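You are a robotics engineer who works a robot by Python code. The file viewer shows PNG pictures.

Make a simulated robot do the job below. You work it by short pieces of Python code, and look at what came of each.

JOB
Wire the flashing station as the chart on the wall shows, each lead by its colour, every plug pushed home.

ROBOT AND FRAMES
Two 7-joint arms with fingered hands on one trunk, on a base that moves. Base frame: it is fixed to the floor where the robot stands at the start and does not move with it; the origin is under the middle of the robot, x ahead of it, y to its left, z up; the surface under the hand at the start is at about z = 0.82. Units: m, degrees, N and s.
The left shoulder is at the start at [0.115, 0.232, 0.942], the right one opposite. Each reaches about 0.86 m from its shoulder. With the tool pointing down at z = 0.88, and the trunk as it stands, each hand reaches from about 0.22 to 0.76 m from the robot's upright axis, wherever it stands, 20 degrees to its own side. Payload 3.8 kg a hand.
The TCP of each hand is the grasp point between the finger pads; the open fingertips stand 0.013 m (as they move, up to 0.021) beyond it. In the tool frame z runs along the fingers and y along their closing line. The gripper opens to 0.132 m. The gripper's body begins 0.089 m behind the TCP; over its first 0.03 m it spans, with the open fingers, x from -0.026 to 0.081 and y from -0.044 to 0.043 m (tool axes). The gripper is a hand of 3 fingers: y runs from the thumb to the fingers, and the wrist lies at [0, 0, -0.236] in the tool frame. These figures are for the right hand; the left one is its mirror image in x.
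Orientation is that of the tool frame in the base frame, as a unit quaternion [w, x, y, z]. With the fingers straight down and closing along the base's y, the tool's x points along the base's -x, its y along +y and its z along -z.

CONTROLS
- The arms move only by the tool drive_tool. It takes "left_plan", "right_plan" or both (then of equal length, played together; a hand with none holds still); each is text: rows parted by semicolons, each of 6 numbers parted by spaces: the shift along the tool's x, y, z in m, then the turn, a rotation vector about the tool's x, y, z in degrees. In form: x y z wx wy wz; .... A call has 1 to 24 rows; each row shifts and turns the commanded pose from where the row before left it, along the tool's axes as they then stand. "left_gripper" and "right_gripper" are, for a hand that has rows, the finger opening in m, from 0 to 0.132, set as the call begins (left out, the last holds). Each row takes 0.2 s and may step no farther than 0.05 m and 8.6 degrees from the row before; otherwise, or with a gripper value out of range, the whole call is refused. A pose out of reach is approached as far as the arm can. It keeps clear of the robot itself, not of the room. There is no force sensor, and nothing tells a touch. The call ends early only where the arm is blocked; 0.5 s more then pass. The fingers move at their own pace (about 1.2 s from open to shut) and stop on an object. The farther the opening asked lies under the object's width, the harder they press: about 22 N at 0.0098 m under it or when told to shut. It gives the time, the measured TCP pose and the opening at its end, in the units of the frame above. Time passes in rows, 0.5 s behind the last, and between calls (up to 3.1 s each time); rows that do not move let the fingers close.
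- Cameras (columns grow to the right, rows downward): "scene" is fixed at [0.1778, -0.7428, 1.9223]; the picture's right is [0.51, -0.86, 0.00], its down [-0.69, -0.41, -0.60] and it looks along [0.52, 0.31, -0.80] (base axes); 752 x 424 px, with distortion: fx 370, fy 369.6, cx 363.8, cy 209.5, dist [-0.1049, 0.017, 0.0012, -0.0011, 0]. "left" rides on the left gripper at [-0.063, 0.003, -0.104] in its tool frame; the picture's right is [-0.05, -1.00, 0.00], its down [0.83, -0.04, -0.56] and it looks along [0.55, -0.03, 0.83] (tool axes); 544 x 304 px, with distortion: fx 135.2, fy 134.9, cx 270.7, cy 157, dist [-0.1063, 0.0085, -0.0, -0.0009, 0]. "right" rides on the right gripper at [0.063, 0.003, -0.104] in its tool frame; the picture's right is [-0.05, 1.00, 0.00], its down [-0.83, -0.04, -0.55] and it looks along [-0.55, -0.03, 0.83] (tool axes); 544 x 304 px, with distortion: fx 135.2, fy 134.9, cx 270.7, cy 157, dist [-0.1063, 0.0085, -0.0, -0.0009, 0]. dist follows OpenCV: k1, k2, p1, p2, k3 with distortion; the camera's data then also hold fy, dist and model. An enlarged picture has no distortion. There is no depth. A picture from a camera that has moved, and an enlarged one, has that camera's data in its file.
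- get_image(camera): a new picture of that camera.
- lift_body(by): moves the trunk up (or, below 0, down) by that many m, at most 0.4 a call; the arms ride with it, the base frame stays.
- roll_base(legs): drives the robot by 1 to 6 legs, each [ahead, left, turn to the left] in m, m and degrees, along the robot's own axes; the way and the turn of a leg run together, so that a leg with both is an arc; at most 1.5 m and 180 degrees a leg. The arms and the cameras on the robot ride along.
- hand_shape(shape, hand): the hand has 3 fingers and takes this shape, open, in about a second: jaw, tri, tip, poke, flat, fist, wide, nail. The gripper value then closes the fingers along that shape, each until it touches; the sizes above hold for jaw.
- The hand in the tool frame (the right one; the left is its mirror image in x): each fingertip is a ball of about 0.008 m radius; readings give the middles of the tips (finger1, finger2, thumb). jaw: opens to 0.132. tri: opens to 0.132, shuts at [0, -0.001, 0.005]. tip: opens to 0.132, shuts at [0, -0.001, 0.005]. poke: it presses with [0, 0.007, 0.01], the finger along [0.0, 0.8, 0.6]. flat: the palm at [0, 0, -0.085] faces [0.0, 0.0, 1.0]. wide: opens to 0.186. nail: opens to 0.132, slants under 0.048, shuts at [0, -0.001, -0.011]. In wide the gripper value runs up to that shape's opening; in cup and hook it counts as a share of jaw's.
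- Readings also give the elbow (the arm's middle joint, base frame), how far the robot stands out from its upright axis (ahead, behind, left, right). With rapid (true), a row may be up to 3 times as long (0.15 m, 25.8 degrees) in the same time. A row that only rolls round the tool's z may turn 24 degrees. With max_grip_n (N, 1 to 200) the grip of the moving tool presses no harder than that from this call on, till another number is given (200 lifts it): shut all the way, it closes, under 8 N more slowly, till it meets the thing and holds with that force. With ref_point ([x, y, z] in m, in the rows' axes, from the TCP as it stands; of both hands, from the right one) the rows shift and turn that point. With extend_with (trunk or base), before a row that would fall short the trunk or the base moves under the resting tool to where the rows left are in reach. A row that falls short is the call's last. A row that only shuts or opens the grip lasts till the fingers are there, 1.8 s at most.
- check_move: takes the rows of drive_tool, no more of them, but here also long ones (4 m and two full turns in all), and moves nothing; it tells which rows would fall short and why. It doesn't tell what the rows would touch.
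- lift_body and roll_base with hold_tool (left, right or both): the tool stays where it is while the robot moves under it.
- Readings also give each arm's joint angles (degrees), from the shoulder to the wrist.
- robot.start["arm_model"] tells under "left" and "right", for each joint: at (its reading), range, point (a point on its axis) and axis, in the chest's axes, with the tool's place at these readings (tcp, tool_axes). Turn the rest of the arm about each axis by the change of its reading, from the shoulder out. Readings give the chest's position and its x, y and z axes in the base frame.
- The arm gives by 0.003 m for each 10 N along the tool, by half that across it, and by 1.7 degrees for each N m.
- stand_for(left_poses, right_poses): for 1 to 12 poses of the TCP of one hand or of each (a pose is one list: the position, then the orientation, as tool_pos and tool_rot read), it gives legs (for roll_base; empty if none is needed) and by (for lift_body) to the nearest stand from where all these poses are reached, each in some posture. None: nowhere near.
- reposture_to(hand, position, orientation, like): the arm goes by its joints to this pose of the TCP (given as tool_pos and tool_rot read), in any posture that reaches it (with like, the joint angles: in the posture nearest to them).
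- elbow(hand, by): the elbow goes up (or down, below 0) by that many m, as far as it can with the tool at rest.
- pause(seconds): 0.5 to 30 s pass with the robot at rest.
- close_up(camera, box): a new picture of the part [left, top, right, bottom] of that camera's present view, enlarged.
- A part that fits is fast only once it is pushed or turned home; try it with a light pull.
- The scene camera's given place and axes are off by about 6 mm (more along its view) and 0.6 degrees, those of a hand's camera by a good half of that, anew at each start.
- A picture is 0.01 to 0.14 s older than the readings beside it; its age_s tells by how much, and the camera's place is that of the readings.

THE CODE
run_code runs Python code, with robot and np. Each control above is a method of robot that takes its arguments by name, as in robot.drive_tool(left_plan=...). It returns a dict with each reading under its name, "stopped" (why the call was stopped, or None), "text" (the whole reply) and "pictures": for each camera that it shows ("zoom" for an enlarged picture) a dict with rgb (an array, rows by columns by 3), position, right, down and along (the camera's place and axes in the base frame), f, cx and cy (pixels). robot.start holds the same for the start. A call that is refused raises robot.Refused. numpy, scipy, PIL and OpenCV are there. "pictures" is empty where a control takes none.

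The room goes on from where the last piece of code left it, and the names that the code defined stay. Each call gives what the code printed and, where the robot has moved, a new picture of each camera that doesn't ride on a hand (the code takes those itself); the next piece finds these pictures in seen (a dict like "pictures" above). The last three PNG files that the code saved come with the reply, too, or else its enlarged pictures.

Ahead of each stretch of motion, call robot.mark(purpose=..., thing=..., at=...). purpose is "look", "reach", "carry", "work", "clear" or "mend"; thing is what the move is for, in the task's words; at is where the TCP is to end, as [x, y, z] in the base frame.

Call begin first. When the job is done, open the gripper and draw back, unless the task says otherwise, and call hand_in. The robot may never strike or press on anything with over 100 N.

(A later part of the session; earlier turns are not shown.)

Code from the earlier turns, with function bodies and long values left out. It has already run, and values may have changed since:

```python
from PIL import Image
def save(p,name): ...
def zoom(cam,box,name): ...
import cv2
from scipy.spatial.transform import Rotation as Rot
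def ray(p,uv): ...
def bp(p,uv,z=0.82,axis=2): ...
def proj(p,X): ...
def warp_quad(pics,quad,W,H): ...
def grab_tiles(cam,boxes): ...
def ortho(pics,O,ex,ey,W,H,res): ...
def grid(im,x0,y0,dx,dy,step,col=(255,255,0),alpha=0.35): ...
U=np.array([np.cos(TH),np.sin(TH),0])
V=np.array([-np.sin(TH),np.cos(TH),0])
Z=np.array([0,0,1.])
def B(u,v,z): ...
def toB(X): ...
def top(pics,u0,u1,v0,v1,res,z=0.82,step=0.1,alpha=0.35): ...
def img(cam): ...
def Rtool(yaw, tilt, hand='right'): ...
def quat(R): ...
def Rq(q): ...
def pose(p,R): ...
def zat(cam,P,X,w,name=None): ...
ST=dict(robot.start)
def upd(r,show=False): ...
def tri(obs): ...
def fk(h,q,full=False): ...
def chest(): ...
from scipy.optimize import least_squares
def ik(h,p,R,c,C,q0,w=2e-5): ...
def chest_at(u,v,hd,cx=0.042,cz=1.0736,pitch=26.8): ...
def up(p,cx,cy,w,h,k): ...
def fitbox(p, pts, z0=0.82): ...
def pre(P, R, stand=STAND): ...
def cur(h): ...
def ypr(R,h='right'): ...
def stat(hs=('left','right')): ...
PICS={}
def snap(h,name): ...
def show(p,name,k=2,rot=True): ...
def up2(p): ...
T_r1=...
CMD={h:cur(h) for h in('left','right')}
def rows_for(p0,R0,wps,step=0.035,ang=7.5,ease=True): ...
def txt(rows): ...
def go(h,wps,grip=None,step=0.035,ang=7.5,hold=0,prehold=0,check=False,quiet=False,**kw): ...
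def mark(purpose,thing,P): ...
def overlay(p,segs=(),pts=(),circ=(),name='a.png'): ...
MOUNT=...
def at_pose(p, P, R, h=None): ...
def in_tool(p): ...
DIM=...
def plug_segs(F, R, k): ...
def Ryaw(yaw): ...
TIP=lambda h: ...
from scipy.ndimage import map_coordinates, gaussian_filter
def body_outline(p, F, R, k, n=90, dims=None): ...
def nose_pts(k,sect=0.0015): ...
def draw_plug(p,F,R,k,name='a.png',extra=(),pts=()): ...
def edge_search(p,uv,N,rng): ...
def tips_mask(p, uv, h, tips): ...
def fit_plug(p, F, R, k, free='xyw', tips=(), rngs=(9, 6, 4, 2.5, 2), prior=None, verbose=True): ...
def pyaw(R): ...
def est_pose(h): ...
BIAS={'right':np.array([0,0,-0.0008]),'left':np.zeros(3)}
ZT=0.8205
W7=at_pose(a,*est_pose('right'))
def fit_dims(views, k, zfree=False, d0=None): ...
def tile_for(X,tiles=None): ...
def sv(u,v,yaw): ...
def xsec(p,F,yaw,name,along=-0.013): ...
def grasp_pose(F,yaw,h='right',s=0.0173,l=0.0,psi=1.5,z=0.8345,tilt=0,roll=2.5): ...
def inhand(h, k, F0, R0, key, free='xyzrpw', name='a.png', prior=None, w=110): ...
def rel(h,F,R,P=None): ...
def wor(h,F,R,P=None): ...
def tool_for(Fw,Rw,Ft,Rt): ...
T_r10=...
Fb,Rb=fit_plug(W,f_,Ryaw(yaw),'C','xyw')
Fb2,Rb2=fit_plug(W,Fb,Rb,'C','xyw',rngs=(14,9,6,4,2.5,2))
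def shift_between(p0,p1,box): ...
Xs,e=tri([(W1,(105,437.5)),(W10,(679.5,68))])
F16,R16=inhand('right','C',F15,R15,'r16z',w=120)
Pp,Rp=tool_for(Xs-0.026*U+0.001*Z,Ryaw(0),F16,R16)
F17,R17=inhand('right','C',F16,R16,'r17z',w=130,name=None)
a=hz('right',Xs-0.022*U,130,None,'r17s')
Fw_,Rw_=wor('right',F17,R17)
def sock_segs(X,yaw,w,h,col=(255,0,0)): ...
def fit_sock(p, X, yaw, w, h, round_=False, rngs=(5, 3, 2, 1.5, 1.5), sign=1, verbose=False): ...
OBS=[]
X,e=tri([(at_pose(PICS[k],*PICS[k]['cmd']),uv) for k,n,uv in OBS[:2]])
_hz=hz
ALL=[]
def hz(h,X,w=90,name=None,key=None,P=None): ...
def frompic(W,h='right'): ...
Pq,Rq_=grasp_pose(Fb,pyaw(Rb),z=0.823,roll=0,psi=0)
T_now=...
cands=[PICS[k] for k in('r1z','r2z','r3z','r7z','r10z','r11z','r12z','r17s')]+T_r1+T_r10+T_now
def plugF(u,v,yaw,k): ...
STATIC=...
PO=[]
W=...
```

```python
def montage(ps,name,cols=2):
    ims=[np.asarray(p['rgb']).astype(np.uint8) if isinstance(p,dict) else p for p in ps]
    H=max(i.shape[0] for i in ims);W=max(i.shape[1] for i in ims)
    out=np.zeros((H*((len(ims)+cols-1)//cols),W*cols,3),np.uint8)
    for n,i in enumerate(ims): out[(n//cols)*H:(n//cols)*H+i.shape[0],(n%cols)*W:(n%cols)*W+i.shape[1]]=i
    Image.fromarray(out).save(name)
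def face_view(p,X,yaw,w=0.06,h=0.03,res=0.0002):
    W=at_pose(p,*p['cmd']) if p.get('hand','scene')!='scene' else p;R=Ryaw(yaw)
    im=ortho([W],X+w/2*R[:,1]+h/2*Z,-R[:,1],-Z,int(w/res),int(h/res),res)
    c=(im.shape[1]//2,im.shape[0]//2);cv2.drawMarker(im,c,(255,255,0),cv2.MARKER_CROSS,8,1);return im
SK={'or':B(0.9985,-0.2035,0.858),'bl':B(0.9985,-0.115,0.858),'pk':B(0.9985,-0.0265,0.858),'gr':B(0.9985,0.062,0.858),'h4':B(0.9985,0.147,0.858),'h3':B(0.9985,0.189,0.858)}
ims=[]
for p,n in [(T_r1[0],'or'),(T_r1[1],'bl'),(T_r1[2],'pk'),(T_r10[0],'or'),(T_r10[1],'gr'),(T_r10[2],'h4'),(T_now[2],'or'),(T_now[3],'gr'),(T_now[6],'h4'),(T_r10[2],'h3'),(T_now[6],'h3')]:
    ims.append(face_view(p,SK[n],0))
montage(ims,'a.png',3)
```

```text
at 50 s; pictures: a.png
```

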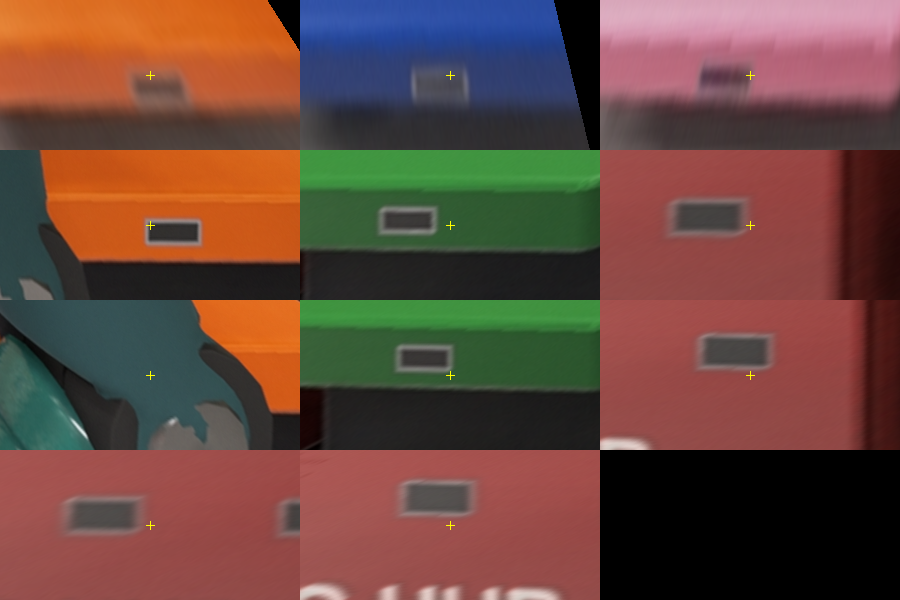

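```python
BAO=[]  # (pic, landmark, uv, sigma_px)
def add_sock(p,n,dv,dz,w=0.0098,h=0.0035,sig=0.3,yaw=0,round_=False,X0=None,rngs=(4,3,2,1.5,1.5)):
    W=at_pose(p,*p['cmd']);X=(SK[n] if X0 is None else X0)+dv*1e-3*Ryaw(yaw)[:,1]+dz*1e-3*Z
    Xc,w_,h_,uv=fit_sock(W,X,yaw,w,h,round_,rngs);print(n,toB(Xc).round(4),round(w_*1e3,2),round(h_*1e3,2));BAO.append((p,n,uv,sig));return Xc
def add_pt(p,n,X,sig=0.4):
    BAO.append((p,n,proj(at_pose(p,*p['cmd']),X),sig))
add_sock(PICS['r10z'],'bl',0.2,-0.5);add_sock(PICS['r17s'],'bl',-0.2,0)
add_sock(T_r10[0],'or',-4.7,-1.4);add_sock(T_r10[1],'gr',8.4,1);add_sock(T_now[3],'gr',5.2,3.4)
add_sock(T_r10[2],'h4',8.4,1.6,0.0135,0.0058,0.5);add_sock(T_now[6],'h4',3,4.8,0.0135,0.0058,0.5)
add_sock(T_r10[2],'h3',9.2,2,0.0135,0.0058,0.7);add_sock(T_now[6],'h3',2.6,5.4,0.0135,0.0058,0.7)
for p,n,dv,dz in[(T_r1[0],'or',-1.6,-2.6),(T_r1[1],'bl',2.0,-2.4),(T_r1[2],'pk',5.2,-1.6)]: add_pt(p,n,SK[n]+dv*1e-3*V+dz*1e-3*Z,0.6)
for i,n,F,R in PO:
    if (i,n) in[(0,'grA'),(0,'grC'),(0,'blA'),(1,'grA'),(2,'grA'),(17,'grA'),(21,'blA'),(6,'blA')]:
        add_pt(cands[i],n,F-0.013*R[:,0],0.5);SK.setdefault(n,F-0.013*R[:,0])
for key,F_ in(('r11z',Fb-0.013*Rb[:,0]),('r12z',Fb2-0.013*Rb2[:,0])): add_pt(PICS[key],'blC2',F_,0.4);SK['blC2']=F_
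MOUNT0={h:dict(MOUNT[h]) for h in MOUNT}
TIPOBS=[(PICS['r3z'],np.array([0.012,0.0207,0.0045]),np.array([404,329])/2-.25),(PICS['r3z'],np.array([-0.012,0.0207,0.0045]),np.array([409,187])/2-.25),(PICS['r3z'],np.array([0,-0.0213,0.0037]),np.array([702,247])/2-.25)]
def run_ba(h='right',extra=None,verbose=True,sp=0.0003,sr=0.06):
    obs=[o for o in BAO if o[0]['hand']==h];names=sorted({o[1] for o in obs});poses=[]
    def pid(p):
        for i,(P,R) in enumerate(poses):
            if np.allclose(P,p['cmd'][0],atol=1e-6) and np.allclose(R,p['cmd'][1],atol=1e-6):return i
        poses.append(p['cmd']);return len(poses)-1
    ids=[pid(o[0]) for o in obs];nl=len(names);li=[names.index(o[1]) for o in obs]
    X0=np.array([SK[n] for n in names])
    def un(x):
        m=dict(t=MOUNT0[h]['t']+x[:3]*1e-3,R=Rot.from_rotvec(np.radians(x[3:6])).as_matrix()@MOUNT0[h]['R'])
        X=X0+x[6:6+3*nl].reshape(-1,3)*1e-3;d=x[6+3*nl:].reshape(-1,6);return m,X,d
    def pr(p,P,R,m,X):
        Rc=R@m['R'];q=Rc.T@(X-P-R@m['t']);return np.array([p['f']*q[0]/q[2]+p['cx'],p['f']*q[1]/q[2]+p['cy']])
    def f(x):
        m,X,d=un(x);dR=Rot.from_rotvec(np.radians(d[:,3:])).as_matrix();out=[]
        for o,i,l in zip(obs,ids,li):
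            out.append((pr(o[0],poses[i][0]+d[i,:3]*1e-3,dR[i]@poses[i][1],m,X[l])-o[2])/o[3])
        for p,t,uv in TIPOBS:
            if p['hand']==h: out.append((pr(p,np.zeros(3),np.eye(3),m,t)-uv)/2.0)
        out+=[x[:3]/2.5,x[3:6]/0.3,(d[:,:3]/(sp*1e3)).ravel(),(d[:,3:]/sr).ravel(),x[6:6+3*nl]/30]
        if extra: out.append(extra(dict(zip(names,X))))
        return np.concatenate(out)
    s=least_squares(f,np.zeros(6+3*nl+6*len(poses)),loss='soft_l1',f_scale=1.5);m,X,d=un(s.x)
    sd=np.sqrt(np.diag(np.linalg.inv(s.jac.T@s.jac)))
    if verbose:
        print('mount',s.x[:6].round(2),'sd',sd[:6].round(2),'rms',np.sqrt(np.mean(s.fun[:2*len(obs)]**2)).round(2),'max dev',np.abs(d).max(0).round(2))
        for i,n in enumerate(names):print('  ',n,toB(X[i]).round(4),sd[6+3*i:9+3*i].round(2))
    return m,dict(zip(names,X)),poses,d
def ex1(X):
    out=[(X['bl'][2]-X[n][2])/0.0001 for n in('or','pk','gr')]+[(X['h4'][2]-X['h3'][2])/0.0001,(X['grA'][2]-X['blA'][2])/0.0002,(X['grA'][2]-0.0005-X['grC'][2])/0.0002,(X['grA'][2]-0.0005-X['blC2'][2])/0.0002]
    out+=list((X['or']+X['pk']-2*X['bl'])[:2]/0.0003)+list((X['bl']+X['gr']-2*X['pk'])[:2]/0.0003)
    return np.array(out)
m,XL,poses,dd=run_ba(extra=ex1)
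Image.new('RGB',(8,8)).save('a.png')
```

```text
bl [ 0.9985 -0.1148  0.8576] 9.77 3.45
bl [ 0.9985 -0.1153  0.8583] 9.78 3.54
or [ 0.9985 -0.2081  0.8567] 9.84 3.57
gr [0.9985 0.0705 0.859 ] 9.33 3.43
gr [0.9985 0.0672 0.8614] 9.08 3.38
h4 [0.9985 0.1554 0.8597] 12.6 5.37
h4 [0.9985 0.15   0.8628] 12.38 5.39
h3 [0.9985 0.1984 0.8601] 12.47 5.45
h3 [0.9985 0.1916 0.8635] 12.24 5.38
mount [-1.27  1.73  0.88  0.51 -0.11 -0.2 ] sd [0.46 0.33 0.79 0.08 0.14 0.28] rms 0.44 max dev [0.48 0.49 0.22 0.07 0.06 0.15]
   bl [ 0.9963 -0.1135  0.8608] [0.39 0.41 0.89]
   blA [ 0.9579 -0.162   0.8278] [0.38 0.44 1.03]
   blC2 [ 0.9081 -0.1565  0.8272] [0.35 0.35 1.05]
   gr [0.9963 0.0653 0.8608] [0.82 0.97 0.89]
   grA [ 0.8551 -0.1206  0.8278] [0.41 0.38 1.04]
   grC [ 0.832  -0.1669  0.8273] [0.6  0.59 1.06]
   h3 [0.9953 0.1865 0.8618] [4.43 2.58 1.72]
   h4 [0.9953 0.1452 0.8618] [3.94 2.12 1.72]
   or [ 0.9963 -0.2031  0.8608] [0.63 0.49 0.89]
   pk [ 0.9962 -0.0241  0.8608] [0.46 0.64 0.9 ]
at 50 s; pictures: a.png
```

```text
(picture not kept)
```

```python
MOUNT['right']=m;SK.update(XL)
def pose_dev(p,poses,dd):
    for i,(P,R) in enumerate(poses):
        if np.allclose(P,p['cmd'][0],atol=1e-6) and np.allclose(R,p['cmd'][1],atol=1e-6):
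            return P+dd[i,:3]*1e-3,Rot.from_rotvec(np.radians(dd[i,3:])).as_matrix()@R
    return p['cmd']
def scale_fit(p,C,yaw,k):
    W=at_pose(p,*pose_dev(p,poses,dd));F=C+0.013*Ryaw(yaw)[:,0]
    F1,R1=fit_plug(W,F,Ryaw(yaw),k,'xyzw',verbose=False);C1=F1-DIM[k]['L']/2*R1[:,0]
    return np.linalg.norm(C-W['position'])/np.linalg.norm(C1-W['position'])
print([round(scale_fit(PICS[k],SK['blC2'],-99.2,'C'),4) for k in('r11z','r12z')],round(scale_fit(PICS['r1z'],SK['grC'],-17,'C'),4))
print([round(scale_fit(cands[i],SK[n],y,'A'),4) for i,n,y in[(0,'grA',-26.4),(1,'grA',-26.4),(2,'grA',-26.4),(17,'grA',-26.4),(0,'blA',-98),(21,'blA',-98)]])
for k in('r15z','r16z','r17z','r17s'):
    T=in_tool(PICS[k]);F,R=fit_plug(T,F17+np.array([-1.3,1.7,.9])*1e-3,R17,'C','xyzw',tips=[np.array(t) for t in ST['right_fingertips']],verbose=False);print(k,(F*1e3).round(2))
W=at_pose(PICS['r17s'],*pose_dev(PICS['r17s'],poses,dd));print(fit_sock(W,SK['bl'],0,0.0098,0.0035)[1:3])
Image.new('RGB',(8,8)).save('a.png')
```

```text
[np.float64(0.9864), np.float64(0.984)] 0.9831
[np.float64(0.9836), np.float64(0.9711), np.float64(0.9708), np.float64(0.9812), np.float64(0.9842), np.float64(0.9926)]
r15z [-17.58  -2.06  -8.37]
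r16z [-18.05  -2.46  -7.83]
r17z [-17.02  -2.26  -9.28]
r17s [-17.11  -2.37  -8.98]
(np.float64(0.009485903527916914), np.float64(0.003416881127846201))
at 50 s; pictures: a.png
```

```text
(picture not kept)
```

```python
for k in DIM: 
    DIM[k]['L']=0.0259
DIM['C']['W']=0.0124;DIM['A']['W']=0.0163
def upright(p):
    H,W=p['rgb'].shape[:2];q=dict(p);q['rgb']=np.ascontiguousarray(np.asarray(p['rgb'])[::-1,::-1])
    q['right']=-np.array(p['right']);q['down']=-np.array(p['down']);q['cx']=W-1-p['cx'];q['cy']=H-1-p['cy']
    d=np.array(p['dist']).copy();d[2:4]*=-1;q['dist']=d;return q
Pw=upright(PICS['r1']);Pw['hand']='right'
tipsO=np.array([[0.012,0.074,0.005],[-0.012,0.074,0.005],[0,-0.075,0.004]])
ims=[]
for t in(tipsO[0],tipsO[2]):
    T=in_tool(Pw);c=proj(T,t);Q=up(T,c[0],c[1],50,50,10)
    Q2=dict(Q);Q2['position']=Q['position']+0.0045*Q['along']
    overlay(Q,circ=[(x,0.008,(255,255,0)) for x in tipsO],name='t.png');Q2['rgb']=np.array(Image.open('t.png'))
    overlay(Q2,circ=[(x,0.008,(255,0,0)) for x in tipsO],name='t.png');ims.append(np.array(Image.open('t.png')))
import os;os.remove('t.png')
montage(ims,'a.png')
```

```text
at 50 s; pictures: a.png
```

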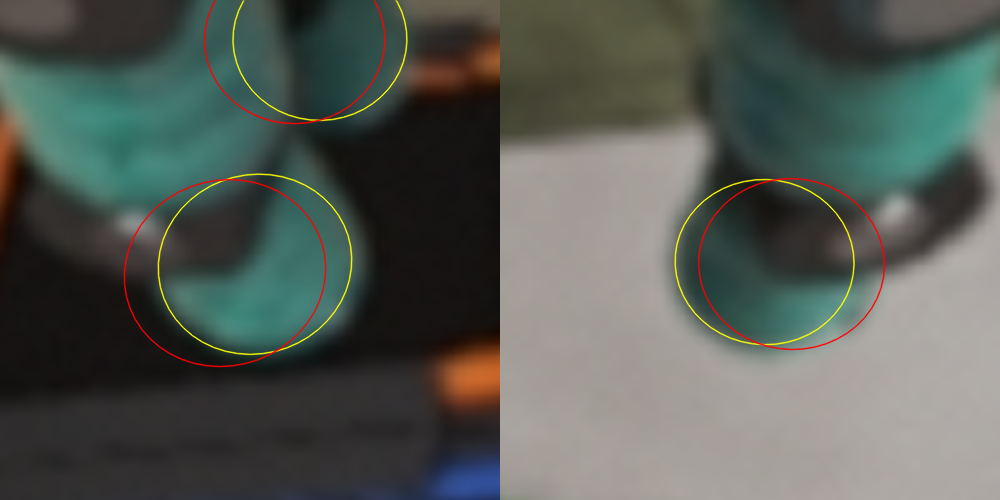

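```python
def meas_R(p):
    Rc=np.stack([p['right'],p['down'],p['along']],1);u_,_,v_=np.linalg.svd(Rc);return (u_@v_)@MOUNT0[p['hand']]['R'].T
def meas_P(p): return p['position']-meas_R(p)@MOUNT0[p['hand']]['t']
seenp=[]
for p in cands+[PICS['r16z'],PICS['r17z']]:
    if 'cmd0' not in p:p['cmd0']=p['cmd']
    key=tuple(p['position'])
    if key not in seenp:
        seenp.append(key);print((toB(meas_P(p)-p['cmd0'][0])*1e3).round(1),np.degrees(toB(Rot.from_matrix(meas_R(p)@p['cmd0'][1].T).as_rotvec())).round(2))
    p['cmd']=(p['cmd0'][0],meas_R(p))
m,XL,poses,dd=run_ba(extra=ex1,sp=0.0004,sr=0.08)
def ex2(X): return np.r_[ex1(X),(X['blC2'][2]-0.8232)/0.0007]
m2,XL2,poses2,dd2=run_ba(extra=ex2,sp=0.0004,sr=0.08)
Image.new('RGB',(8,8)).save('a.png')
```

```text
[ 0.7 -0.6  0.7] [0.03 0.05 0.02]
[1.  0.8 0.1] [-0.08 -0.01  0.11]
[ 0.4 -1.3 -1. ] [-0.15  0.06  0.02]
[ 0.6 -0.1 -0.8] [-0.18 -0.08 -0.17]
[-0.5 -0.4 -1.2] [ 0.04 -0.25 -0.06]
[ 0.2 -0.1 -1.9] [-0.18  0.12 -0.23]
[-0.4  0.5 -1.1] [-0.2  -0.03  0.24]
[ 0.5  1.3 -0.6] [-0.17  0.1   0.15]
mount [-1.22  1.63  0.88  0.44 -0.12 -0.15] sd [0.52 0.35 0.82 0.09 0.15 0.28] rms 0.28 max dev [0.62 0.52 0.44 0.01 0.02 0.02]
   bl [ 0.9963 -0.1135  0.8608] [0.42 0.45 0.96]
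   blA [ 0.958  -0.1621  0.8279] [0.4  0.49 1.1 ]
   blC2 [ 0.9082 -0.1563  0.8273] [0.39 0.38 1.13]
   gr [0.9962 0.0654 0.8608] [0.92 0.97 0.96]
   grA [ 0.8551 -0.1207  0.8278] [0.45 0.42 1.11]
   grC [ 0.832  -0.1669  0.8273] [0.66 0.61 1.13]
   h3 [0.9963 0.1897 0.8608] [4.52 2.61 1.77]
   h4 [0.9963 0.1479 0.8608] [4.03 2.15 1.77]
   or [ 0.9963 -0.2031  0.8608] [0.63 0.57 0.96]
   pk [ 0.9963 -0.0241  0.8608] [0.54 0.65 0.97]
mount [-1.35  1.6   1.92  0.41 -0.07 -0.12] sd [0.52 0.35 0.85 0.09 0.15 0.27] rms 0.31 max dev [0.85 0.54 0.57 0.01 0.01 0.02]
   bl [ 0.9966 -0.1137  0.8592] [0.43 0.46 0.93]
   blA [ 0.9583 -0.1626  0.8256] [0.4  0.5  1.01]
   blC2 [ 0.9082 -0.1568  0.8249] [0.4  0.39 1.01]
   gr [0.9967 0.066  0.8592] [0.95 0.97 0.93]
   grA [ 0.8547 -0.1208  0.8255] [0.46 0.43 1.01]
   grC [ 0.8316 -0.1672  0.825 ] [0.68 0.61 1.03]
   h3 [0.9966 0.1903 0.8593] [4.53 2.61 1.76]
   h4 [0.9966 0.1484 0.8593] [4.03 2.14 1.75]
   or [ 0.9965 -0.2036  0.8592] [0.63 0.6  0.93]
   pk [ 0.9966 -0.0239  0.8592] [0.57 0.64 0.93]
at 50 s; pictures: a.png
```

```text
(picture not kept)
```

```python
MOUNT['right']=m2;SK.update(XL2);poses,dd=poses2,dd2;ZT=0.8205
sc=[scale_fit(PICS[k],SK['blC2'],-99.2,'C') for k in('r11z','r12z')];print(np.round(sc,4))
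s_=np.mean(sc)
for q in('L','W'):DIM['C'][q]*=s_
print(DIM['C'])
def tipsof(h): return [np.array(t) for t in ST[h+'_fingertips']]
def nose_tip(F,R,k): return F+DIM[k]['l']*R[:,0]
Fh,Rh=fit_plug(in_tool(PICS['r17s']),np.array([-0.0165,-0.002,-0.009]),R17,'C','xyzw',tips=tipsof('right'));print(Fh)
Pn,Rn=pose_dev(PICS['r17s'],poses,dd);Fw_,Rw_=wor('right',Fh,Rh,(Pn,Rn));print(toB(Fw_),pyaw(Rw_),toB(SK['bl']))
def nudge(h,d,drot=None,**kw):
    P,R=CMD[h]
    if drot is not None:R=Rot.from_rotvec(np.radians(drot)).as_matrix()@R
    return go(h,[(P+d,R)],**kw)
d=SK['bl']-0.0025*U-nose_tip(Fw_,Rw_,'C');print(toB(d))
mark('work','blue lead',CMD['right'][0]+d+0.008*U)
nudge('right',d,step=0.01)
def look(h,k,sock,key,Fh,Rh,yaw=0,w=90,name='a.png',free='xyzw',sw=None,round_=False,dv=0,dz=0):
    a=hz(h,SK[sock]-0.012*Ryaw(yaw)[:,0],w,None,key);a['cmd0']=a['cmd'];a['cmd']=(a['cmd'][0],meas_R(a))
    F,R=fit_plug(in_tool(a),Fh,Rh,k,free,tips=tipsof(h))
    W=at_pose(a,*a['cmd']);Fw,Rw=wor(h,F,R,a['cmd'])
    sw=sw or {'C':(0.0095,0.0034),'A':(0.0128,0.0054)}[k]
    Xc,w_,h_,uv=fit_sock(W,SK[sock]+dv*1e-3*Ryaw(yaw)[:,1]+dz*1e-3*Z,yaw,*sw,round_=round_)
    Rs=Ryaw(yaw);e=Rs.T@(nose_tip(Fw,Rw,k)-Xc)
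    print('in hand',(F*1e3).round(2),'tip-sock mm',(e*1e3).round(2),'yaw',round(pyaw(Rw)-yaw,2),'sock dev',(Rs.T@(Xc-SK[sock])*1e3).round(2),'size',round(w_*1e3,2),round(h_*1e3,2))
    if name: draw_plug(up2(W),Fw,Rw,k,name,extra=sock_segs(Xc,yaw,w_,h_))
    return F,R,e
Fh,Rh,e=look('right','C','bl','r18',Fh,Rh)
```

```text
[1.0064 1.0088]
{'L': np.float64(0.02609710945251108), 'W': np.float64(0.01249436900429102), 'H': 0.008, 'l': 0.0065, 'w': 0.0083, 'h': 0.0026}
fit {'x': np.float64(0.11), 'y': np.float64(-0.39), 'z': np.float64(-0.5), 'w': np.float64(0.02)} n 42 rms 0.31
[-0.01658017 -0.00240073 -0.00850323]
[ 0.97244948 -0.11235079  0.85695182] 0.3344423476905677 [ 0.99660322 -0.11365562  0.85916104]
[ 0.0151546  -0.00134277  0.00211053]
right [ 0.971  -0.1127  0.8515] [ 5.98 -0.52  0.42] w 0.0082 q [113, 78, -91, 83, 103, -80, -68]
   off cmd mm [-0.1  0.4 -0.1] deg [-0.21  0.17  0.1 ]
fit {'x': np.float64(0.01), 'y': np.float64(-0.32), 'z': np.float64(0.88), 'w': np.float64(-0.37)} n 42 rms 0.51
in hand [-16.54  -2.71  -9.38] tip-sock mm [-2.12 -0.08  1.23] yaw -0.22 sock dev [-0.   -0.48 -0.26] size 9.5 2.97
at 51 s; pictures: scene, a.png
```

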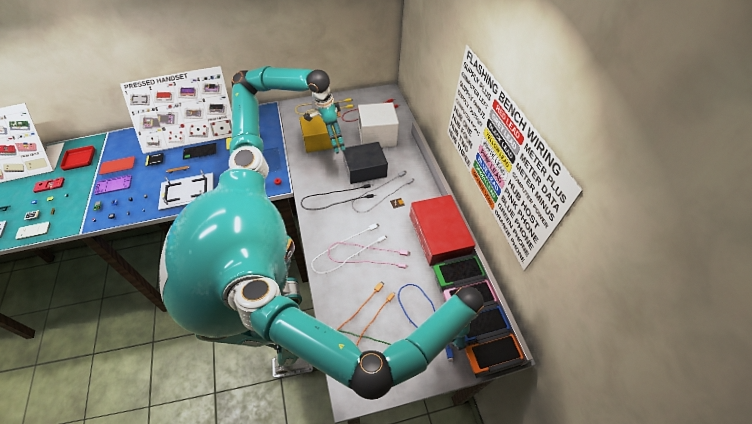

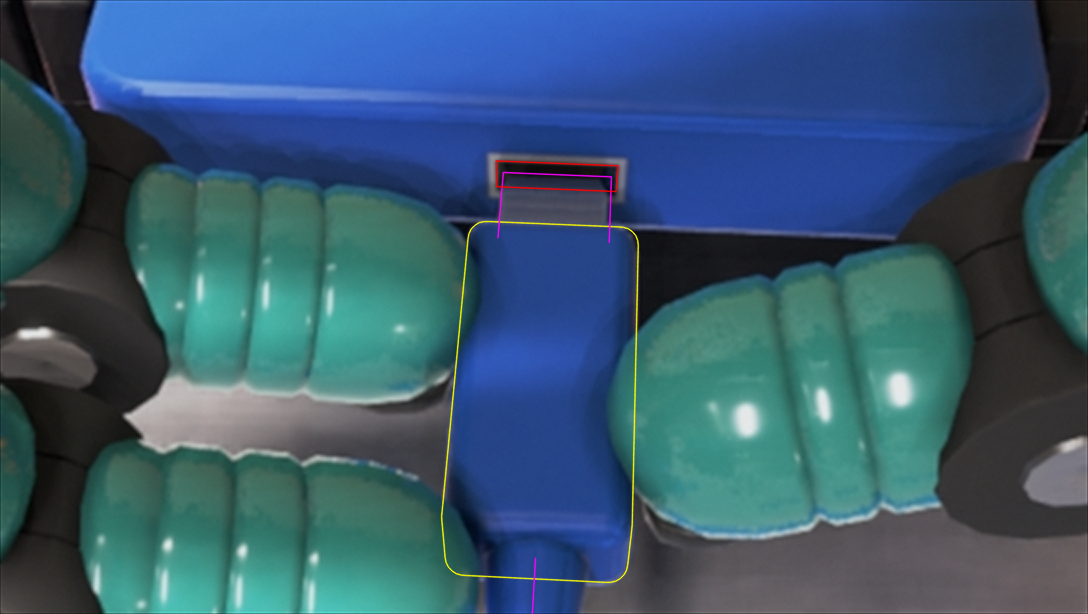

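```python
P0,R0c=CMD['right']
go('right',[(P0+B(0.001,-0.0001,-0.0007),R0c),(P0+B(0.0047,-0.0001,-0.0007),R0c)],step=0.002)
Fh2,Rh2,e=look('right','C','bl','r19',Fh,Rh,name=None)
save(up(PICS['r19'],272,130,220,200,4.5),'a.png');print(ST['right_fingertips'])
```

```text
right [ 0.9742 -0.1118  0.8503] [ 5.98 -0.41  0.46] w 0.0082 q [113, 77, -91, 82, 103, -80, -68]
   off cmd mm [-1.7  1.5 -0.6] deg [-0.17  0.07  0.1 ]
fit {'x': np.float64(-0.52), 'y': np.float64(-0.39), 'z': np.float64(0.39), 'w': np.float64(-1.13)} n 49 rms 0.34
in hand [-15.97  -3.04  -9.76] tip-sock mm [ 2.05 -0.82  0.34] yaw -1.41 sock dev [ 0.   -0.35  0.34] size 10.32 2.81
[[0.012, 0.0117, -0.0106], [-0.0122, 0.0113, -0.0125], [-0.0001, -0.0148, -0.0114]]
at 51 s; pictures: scene, a.png
```

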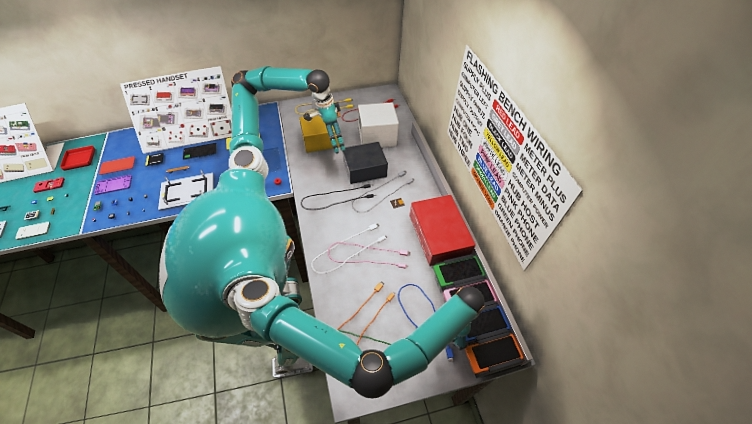

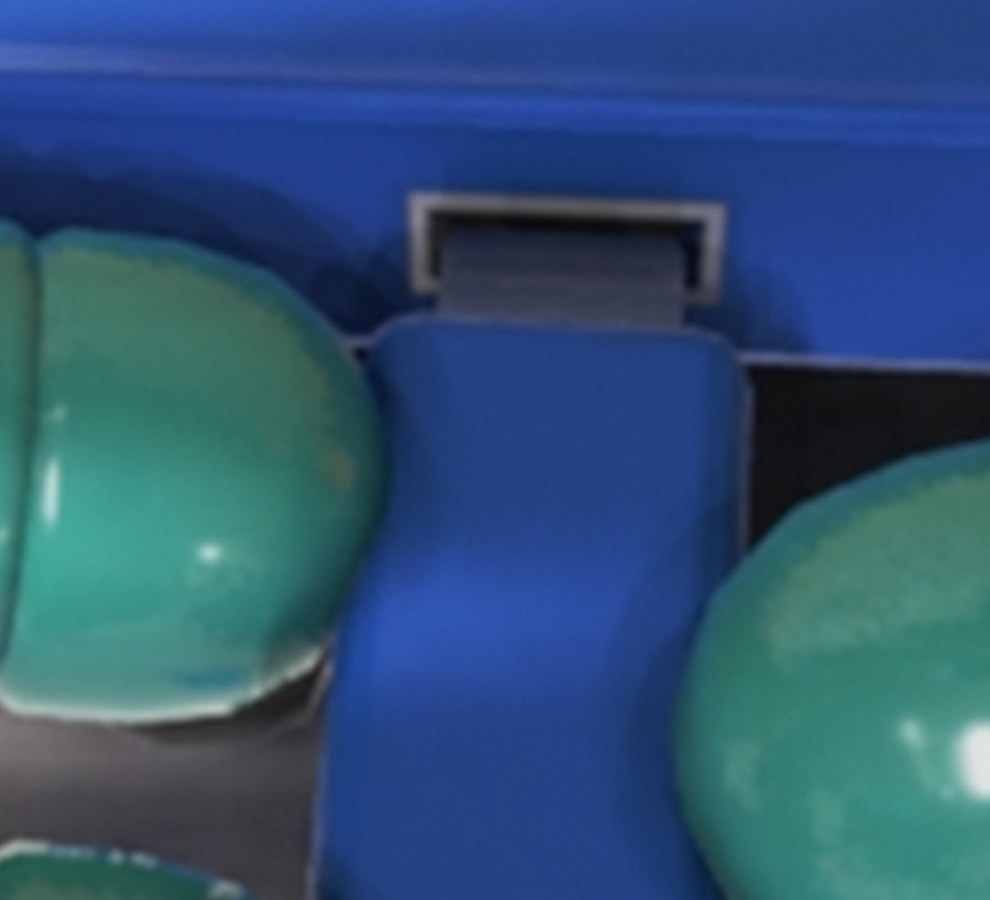

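```python
P0,R0c=CMD['right']
go('right',[(P0+B(0.003,0,0),R0c)],step=0.0015,max_grip_n=9)
Fh2,Rh2,e=look('right','C','bl','r20',Fh2,Rh2,name=None)
save(up(PICS['r20'],272,150,280,250,3.6),'a.png');print(ST['right_fingertips'])
```

```text
right [ 0.9752 -0.1139  0.8508] [ 5.98 -0.52  0.42] w 0.0081 q [113, 76, -91, 81, 103, -80, -68]
   off cmd mm [-3.7 -0.6 -0.1] deg [-0.21  0.17  0.1 ]
fit {'x': np.float64(-0.86), 'y': np.float64(0.33), 'z': np.float64(1.07), 'w': np.float64(1.04)} n 43 rms 0.39
in hand [-15.14  -2.6  -10.81] tip-sock mm [ 4.2  -0.16  2.08] yaw -0.32 sock dev [-0.   -0.53 -0.38] size 8.62 3.7
[[0.012, 0.0117, -0.0106], [-0.0122, 0.0104, -0.0114], [0.0001, -0.014, -0.0128]]
at 52 s; pictures: scene, a.png
```

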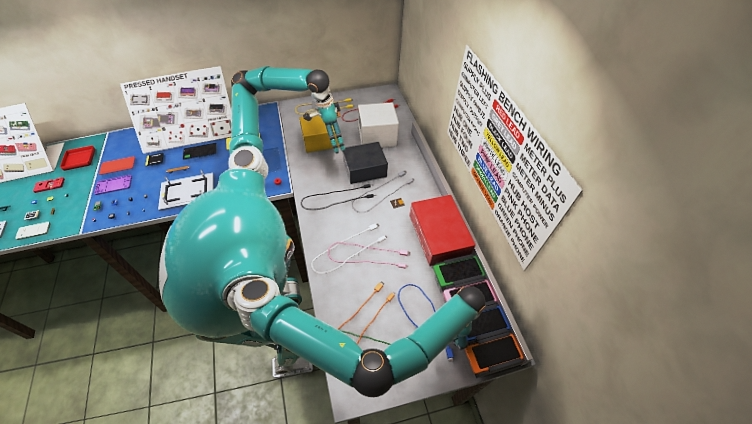

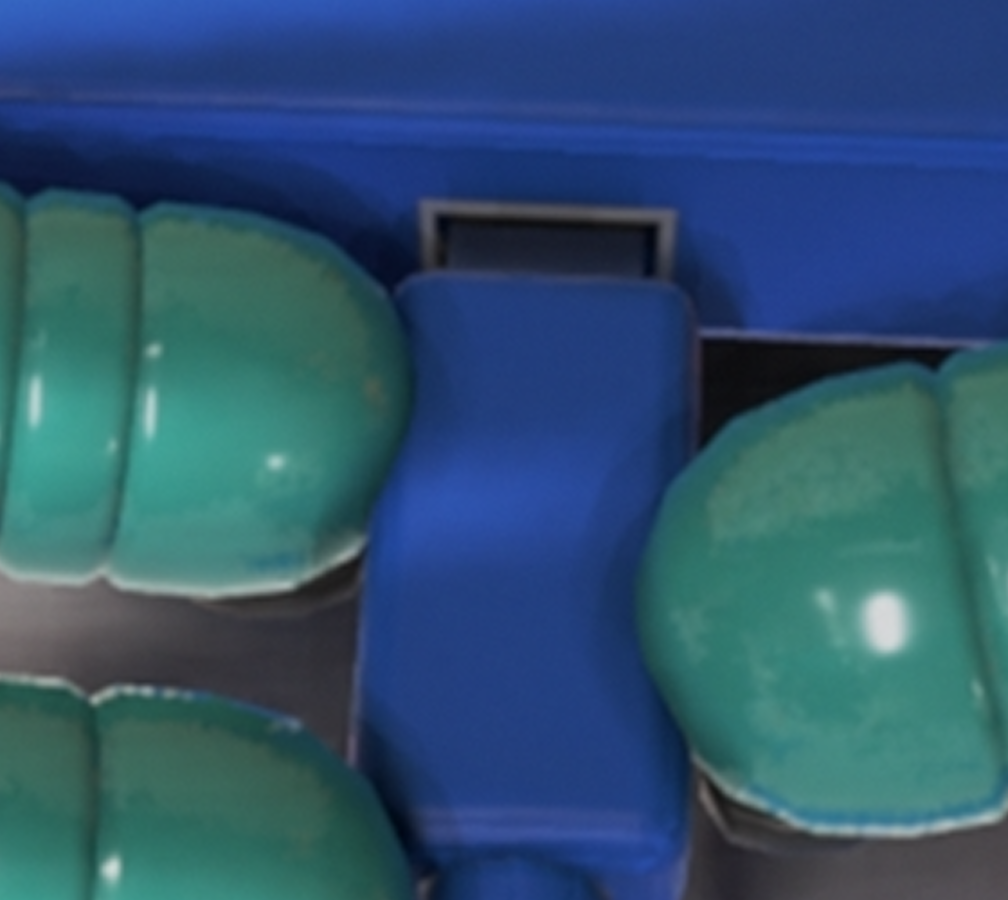

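```python
def frame_top(p,X,yaw=0,hw=0.003,span=0.006,z0=0.0):
    W=at_pose(p,*p['cmd']);R=Ryaw(yaw);zs=np.arange(-span,span,0.00002)+z0
    g=gaussian_filter(np.asarray(p['rgb']).astype(float).mean(2),0.5);pr=0
    for y in np.linspace(-hw,hw,9):
        q=proj(W,X+y*R[:,1]+zs[:,None]*Z);pr=pr+map_coordinates(g,[q[:,1],q[:,0]],order=3)/9
    gr=np.gradient(pr)*50;pk=[i for i in range(3,len(zs)-3) if abs(gr[i])>25 and abs(gr[i])==np.abs(gr[max(0,i-10):i+10]).max()]
    return [(round(zs[i]*1e3,2),int(gr[i])) for i in pk]
for k in('r17s','r18','r19','r20'):
    p=PICS[k]
    print(k,toB(p['cmd'][0]).round(4),(toB(meas_P(p)-p['cmd'][0])*1e3).round(1),frame_top(p,SK['bl']))
ims=[face_view(PICS[k],SK['bl'],0,0.05,0.034,0.0001) for k in('r17s','r18','r19','r20')]
montage(ims,'a.png')
```

```text
r17s [ 0.956  -0.1118  0.8487] [-0.4  0.5 -1.1] [(np.float64(-5.52), 108), (np.float64(-2.2), 109), (np.float64(-1.28), -160), (np.float64(2.14), 165), (np.float64(3.0), -123)]
r18 [ 0.9712 -0.1131  0.8508] [0.8 1.1 0.8] [(np.float64(-1.74), -28), (np.float64(-0.42), -55), (np.float64(1.22), 135), (np.float64(2.06), -68), (np.float64(5.32), 40)]
r19 [ 0.9759 -0.1132  0.8501] [-1.4  0.2  0.9] [(np.float64(3.16), -39), (np.float64(4.08), 131), (np.float64(4.86), -74)]
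r20 [ 0.9789 -0.1132  0.8501] [-3.2  0.4 -0.6] [(np.float64(2.16), -51), (np.float64(4.88), -27), (np.float64(5.5), 125)]
at 52 s; pictures: a.png
```

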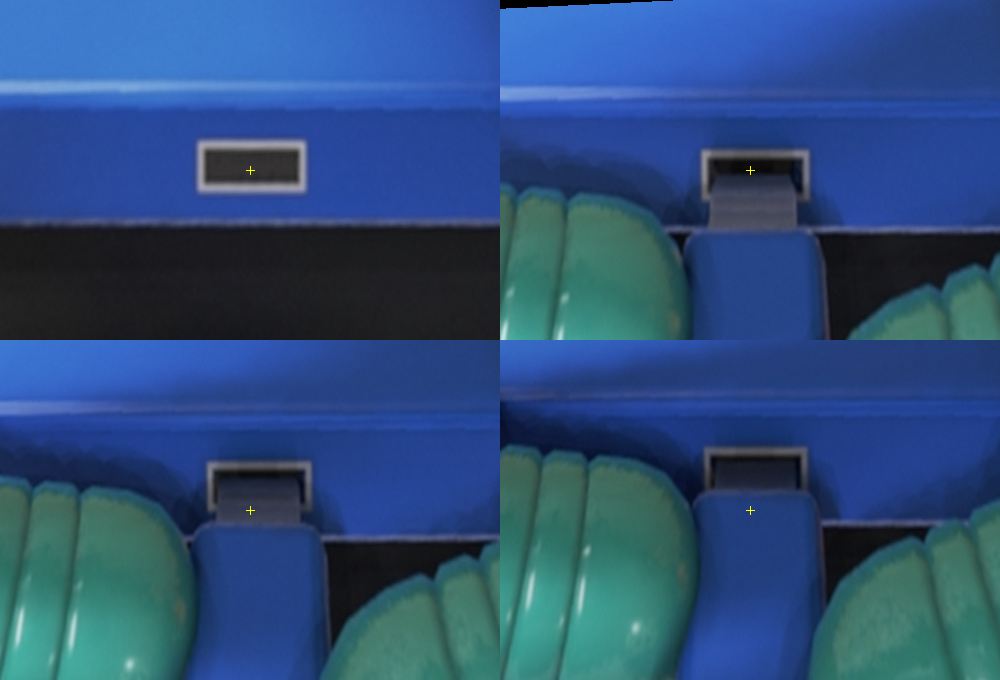

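```python
P0,R0c=CMD['right']
go('right',[(P0+B(0.002,0,0),R0c)],step=0.001,max_grip_n=11)
def peek(h,sock,key,name='a.png',w=90,yaw=0,box=(272,150,280,250,3.2)):
    a=hz(h,SK[sock]-0.012*Ryaw(yaw)[:,0],w,None,key);a['cmd0']=a['cmd'];a['cmd']=(a['cmd'][0],meas_R(a))
    if name:save(up(a,*box),name)
    print('lag',(toB(meas_P(a)-a['cmd'][0])*1e3).round(1),ST[h+'_fingertips']);return a
a=peek('right','bl','r21');print(frame_top(a,SK['bl'],z0=0.003))
```

```text
right [ 0.9762 -0.1132  0.8502] [ 5.98 -0.52  0.42] w 0.0085 q [113, 76, -91, 81, 103, -80, -68]
   off cmd mm [-4.7  0.1 -0.7] deg [-0.21  0.17  0.1 ]
lag [-3.2 -0.1 -1. ] [[0.012, 0.0117, -0.0106], [-0.0122, 0.0104, -0.0114], [0.0001, -0.014, -0.0128]]
[(np.float64(4.48), -71), (np.float64(6.38), -39), (np.float64(7.0), 123), (np.float64(7.78), -70)]
at 53 s; pictures: scene, a.png
```

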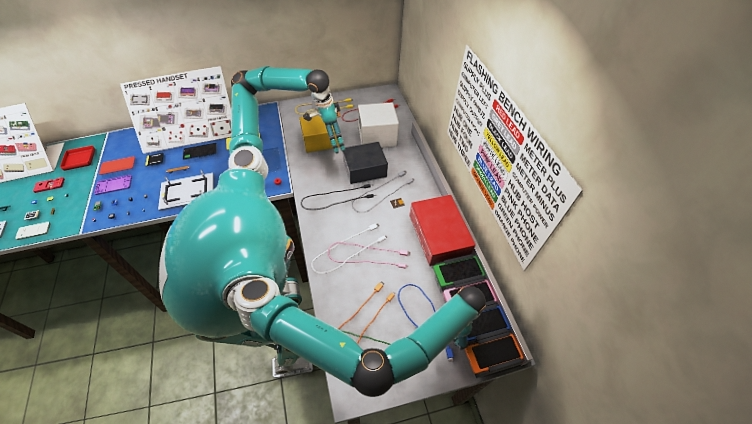

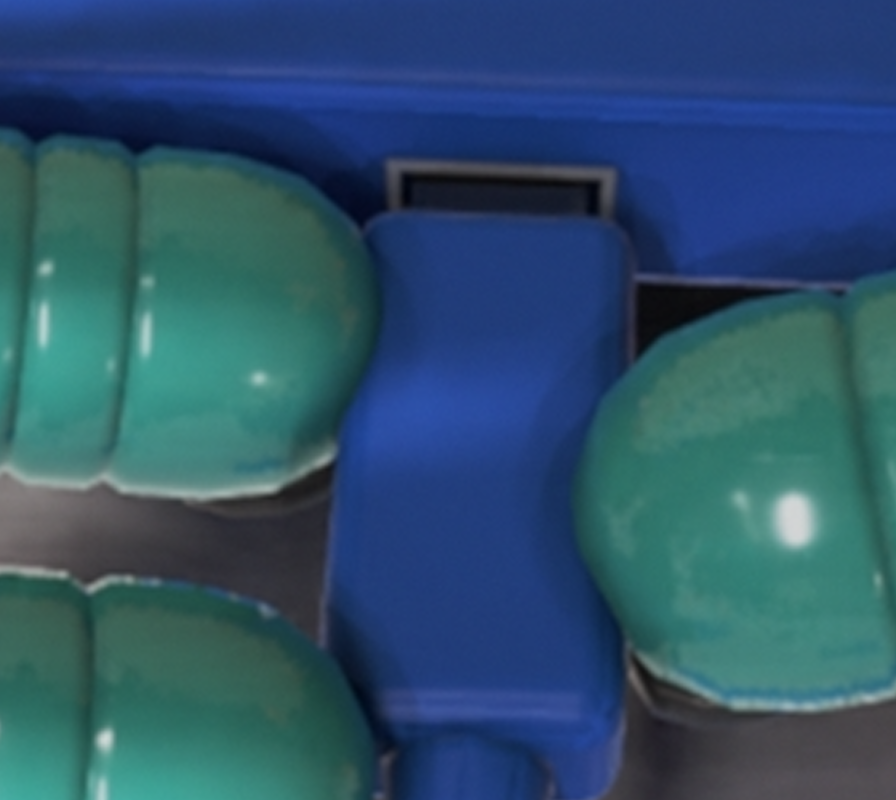

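```python
P0,R0c=CMD['right']
nudge('right',B(-0.0042,0,0),step=0.0022,quiet=True)
go('right',[],grip=0.0155,hold=1,quiet=True)
a=peek('right','bl','r22','a.png');print(frame_top(a,SK['bl']))
nudge('right',B(-0.0058,0,0),step=0.003)
a=peek('right','bl','r23','b.png');print(frame_top(a,SK['bl']))
```

```text
lag [ 0.7 -1.7  0.5] [[0.012, 0.0143, -0.0112], [-0.0116, 0.0139, -0.0113], [-0.0006, -0.0171, -0.0116]]
[(np.float64(-0.1), -61), (np.float64(1.76), -40), (np.float64(2.42), 129), (np.float64(3.24), -66)]
right [ 0.9705 -0.1136  0.8497] [ 5.98 -0.44  0.21] w 0.015 q [113, 78, -90, 83, 103, -79, -68]
   off cmd mm [-0.4 -0.3 -1.2] deg [-0.42  0.07  0.1 ]
lag [-0.4 -0.2 -1.3] [[0.012, 0.0143, -0.0112], [-0.0121, 0.0157, -0.0108], [-0.0006, -0.0171, -0.0116]]
[(np.float64(0.42), -81), (np.float64(2.02), -35), (np.float64(2.68), 117), (np.float64(3.52), -57)]
at 56 s; pictures: scene, a.png, b.png
```

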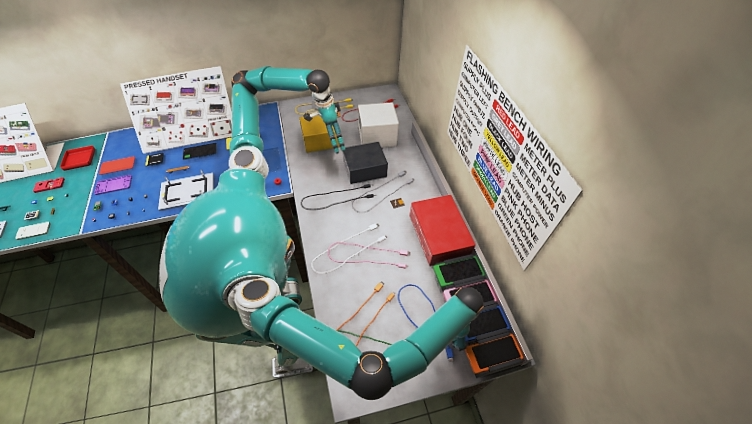

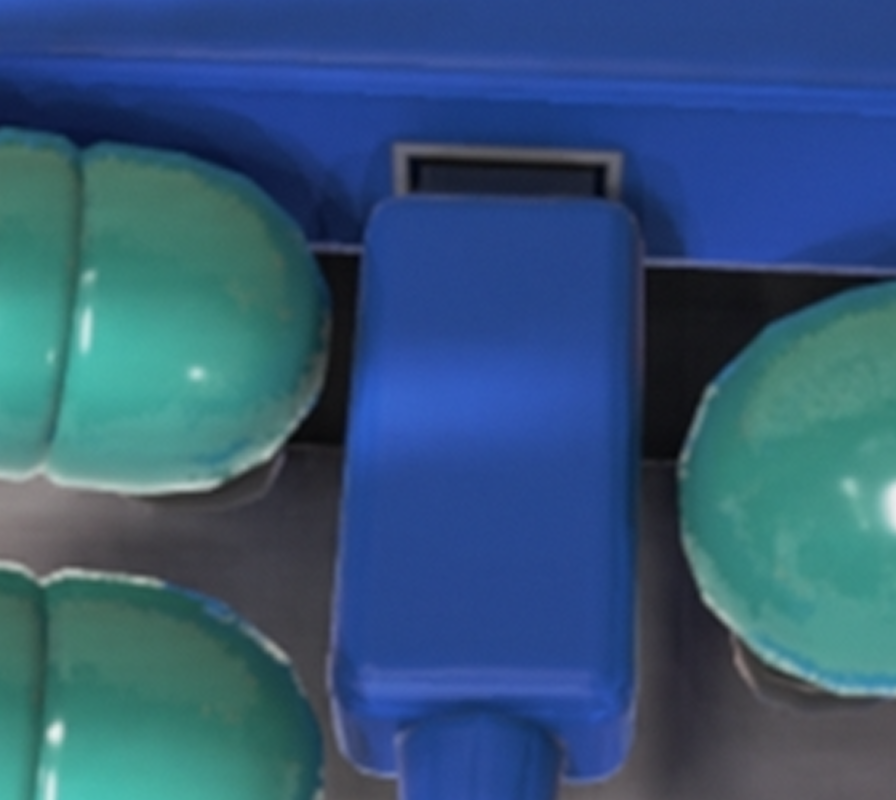

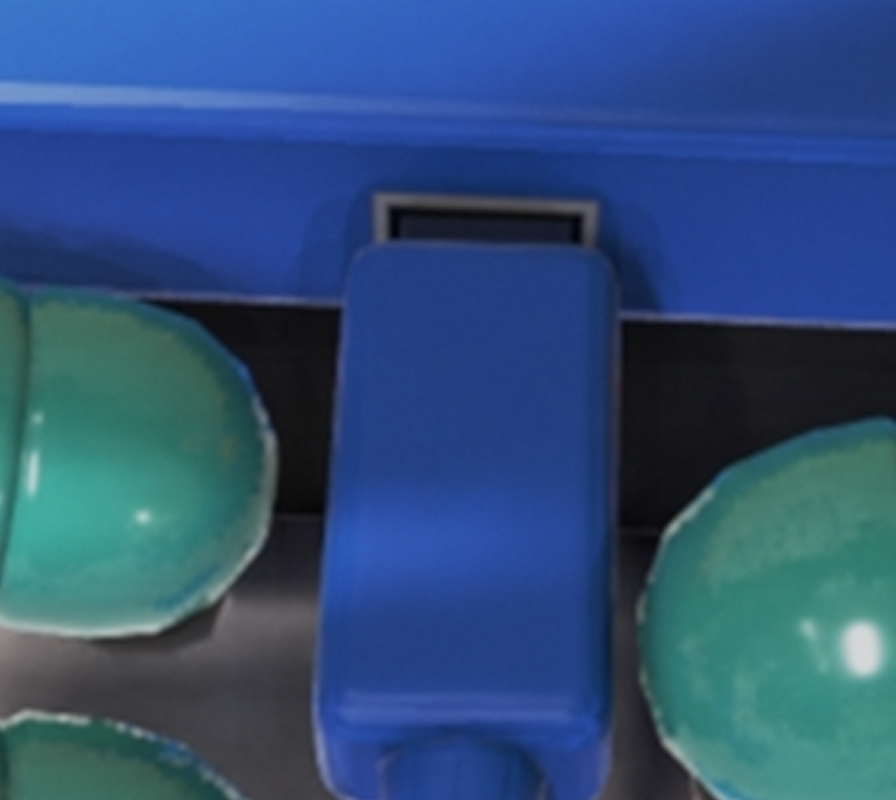

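```python
for k in('r22','r23'):
    p=PICS[k];W=at_pose(p,*p['cmd'])
    F,R=fit_plug(W,SK['bl']-0.004*U,Ryaw(0),'C','xyzw',rngs=(14,9,6,4,2.5,2));print(k,(toB(F-SK['bl'])*1e3).round(2),pyaw(R).round(2))
nudge('right',B(0,0,-0.002),quiet=True)
go('right',[],grip=0.0,hold=1,max_grip_n=12)
a=peek('right','bl','r24','a.png');print(frame_top(a,SK['bl']))
nudge('right',B(0.0075,0,0),step=0.002)
a=peek('right','bl','r25','b.png');print(frame_top(a,SK['bl'],z0=0.003))
```

```text
fit {'x': np.float64(-0.28), 'y': np.float64(0.67), 'z': np.float64(1.51), 'w': np.float64(0.43)} n 79 rms 0.41
r22 [-4.28  0.67  1.51] 0.43
fit {'x': np.float64(-1.2), 'y': np.float64(0.03), 'z': np.float64(2.72), 'w': np.float64(0.38)} n 79 rms 0.38
r23 [-5.2   0.03  2.72] 0.38
right [ 0.9715 -0.1133  0.8472] [ 5.98 -0.52  0.42] w 0.0081 q [112, 78, -91, 83, 103, -79, -67]
   off cmd mm [ 0.6 -0.  -1.7] deg [-0.21  0.17  0.1 ]
lag [ 0.3 -0.2 -2.2] [[0.0118, 0.0111, -0.0115], [-0.0123, 0.0109, -0.0106], [0.0006, -0.0126, -0.0129]]
[(np.float64(1.64), -84), (np.float64(3.08), -36), (np.float64(3.66), 121), (np.float64(4.48), -56)]
right [ 0.9746 -0.1138  0.8475] [ 5.98 -0.59  0.28] w 0.0072 q [112, 77, -90, 82, 103, -80, -68]
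   off cmd mm [-3.7 -0.5 -1.4] deg [-0.37  0.22  0.1 ]
lag [-4.9 -0.4 -3.1] [[0.0118, 0.0111, -0.0115], [-0.0123, 0.0109, -0.0106], [-0.0007, -0.0125, -0.0129]]
[(np.float64(6.9), -87), (np.float64(8.3), -44), (np.float64(8.92), 141)]
at 58 s; pictures: scene, a.png, b.png
```

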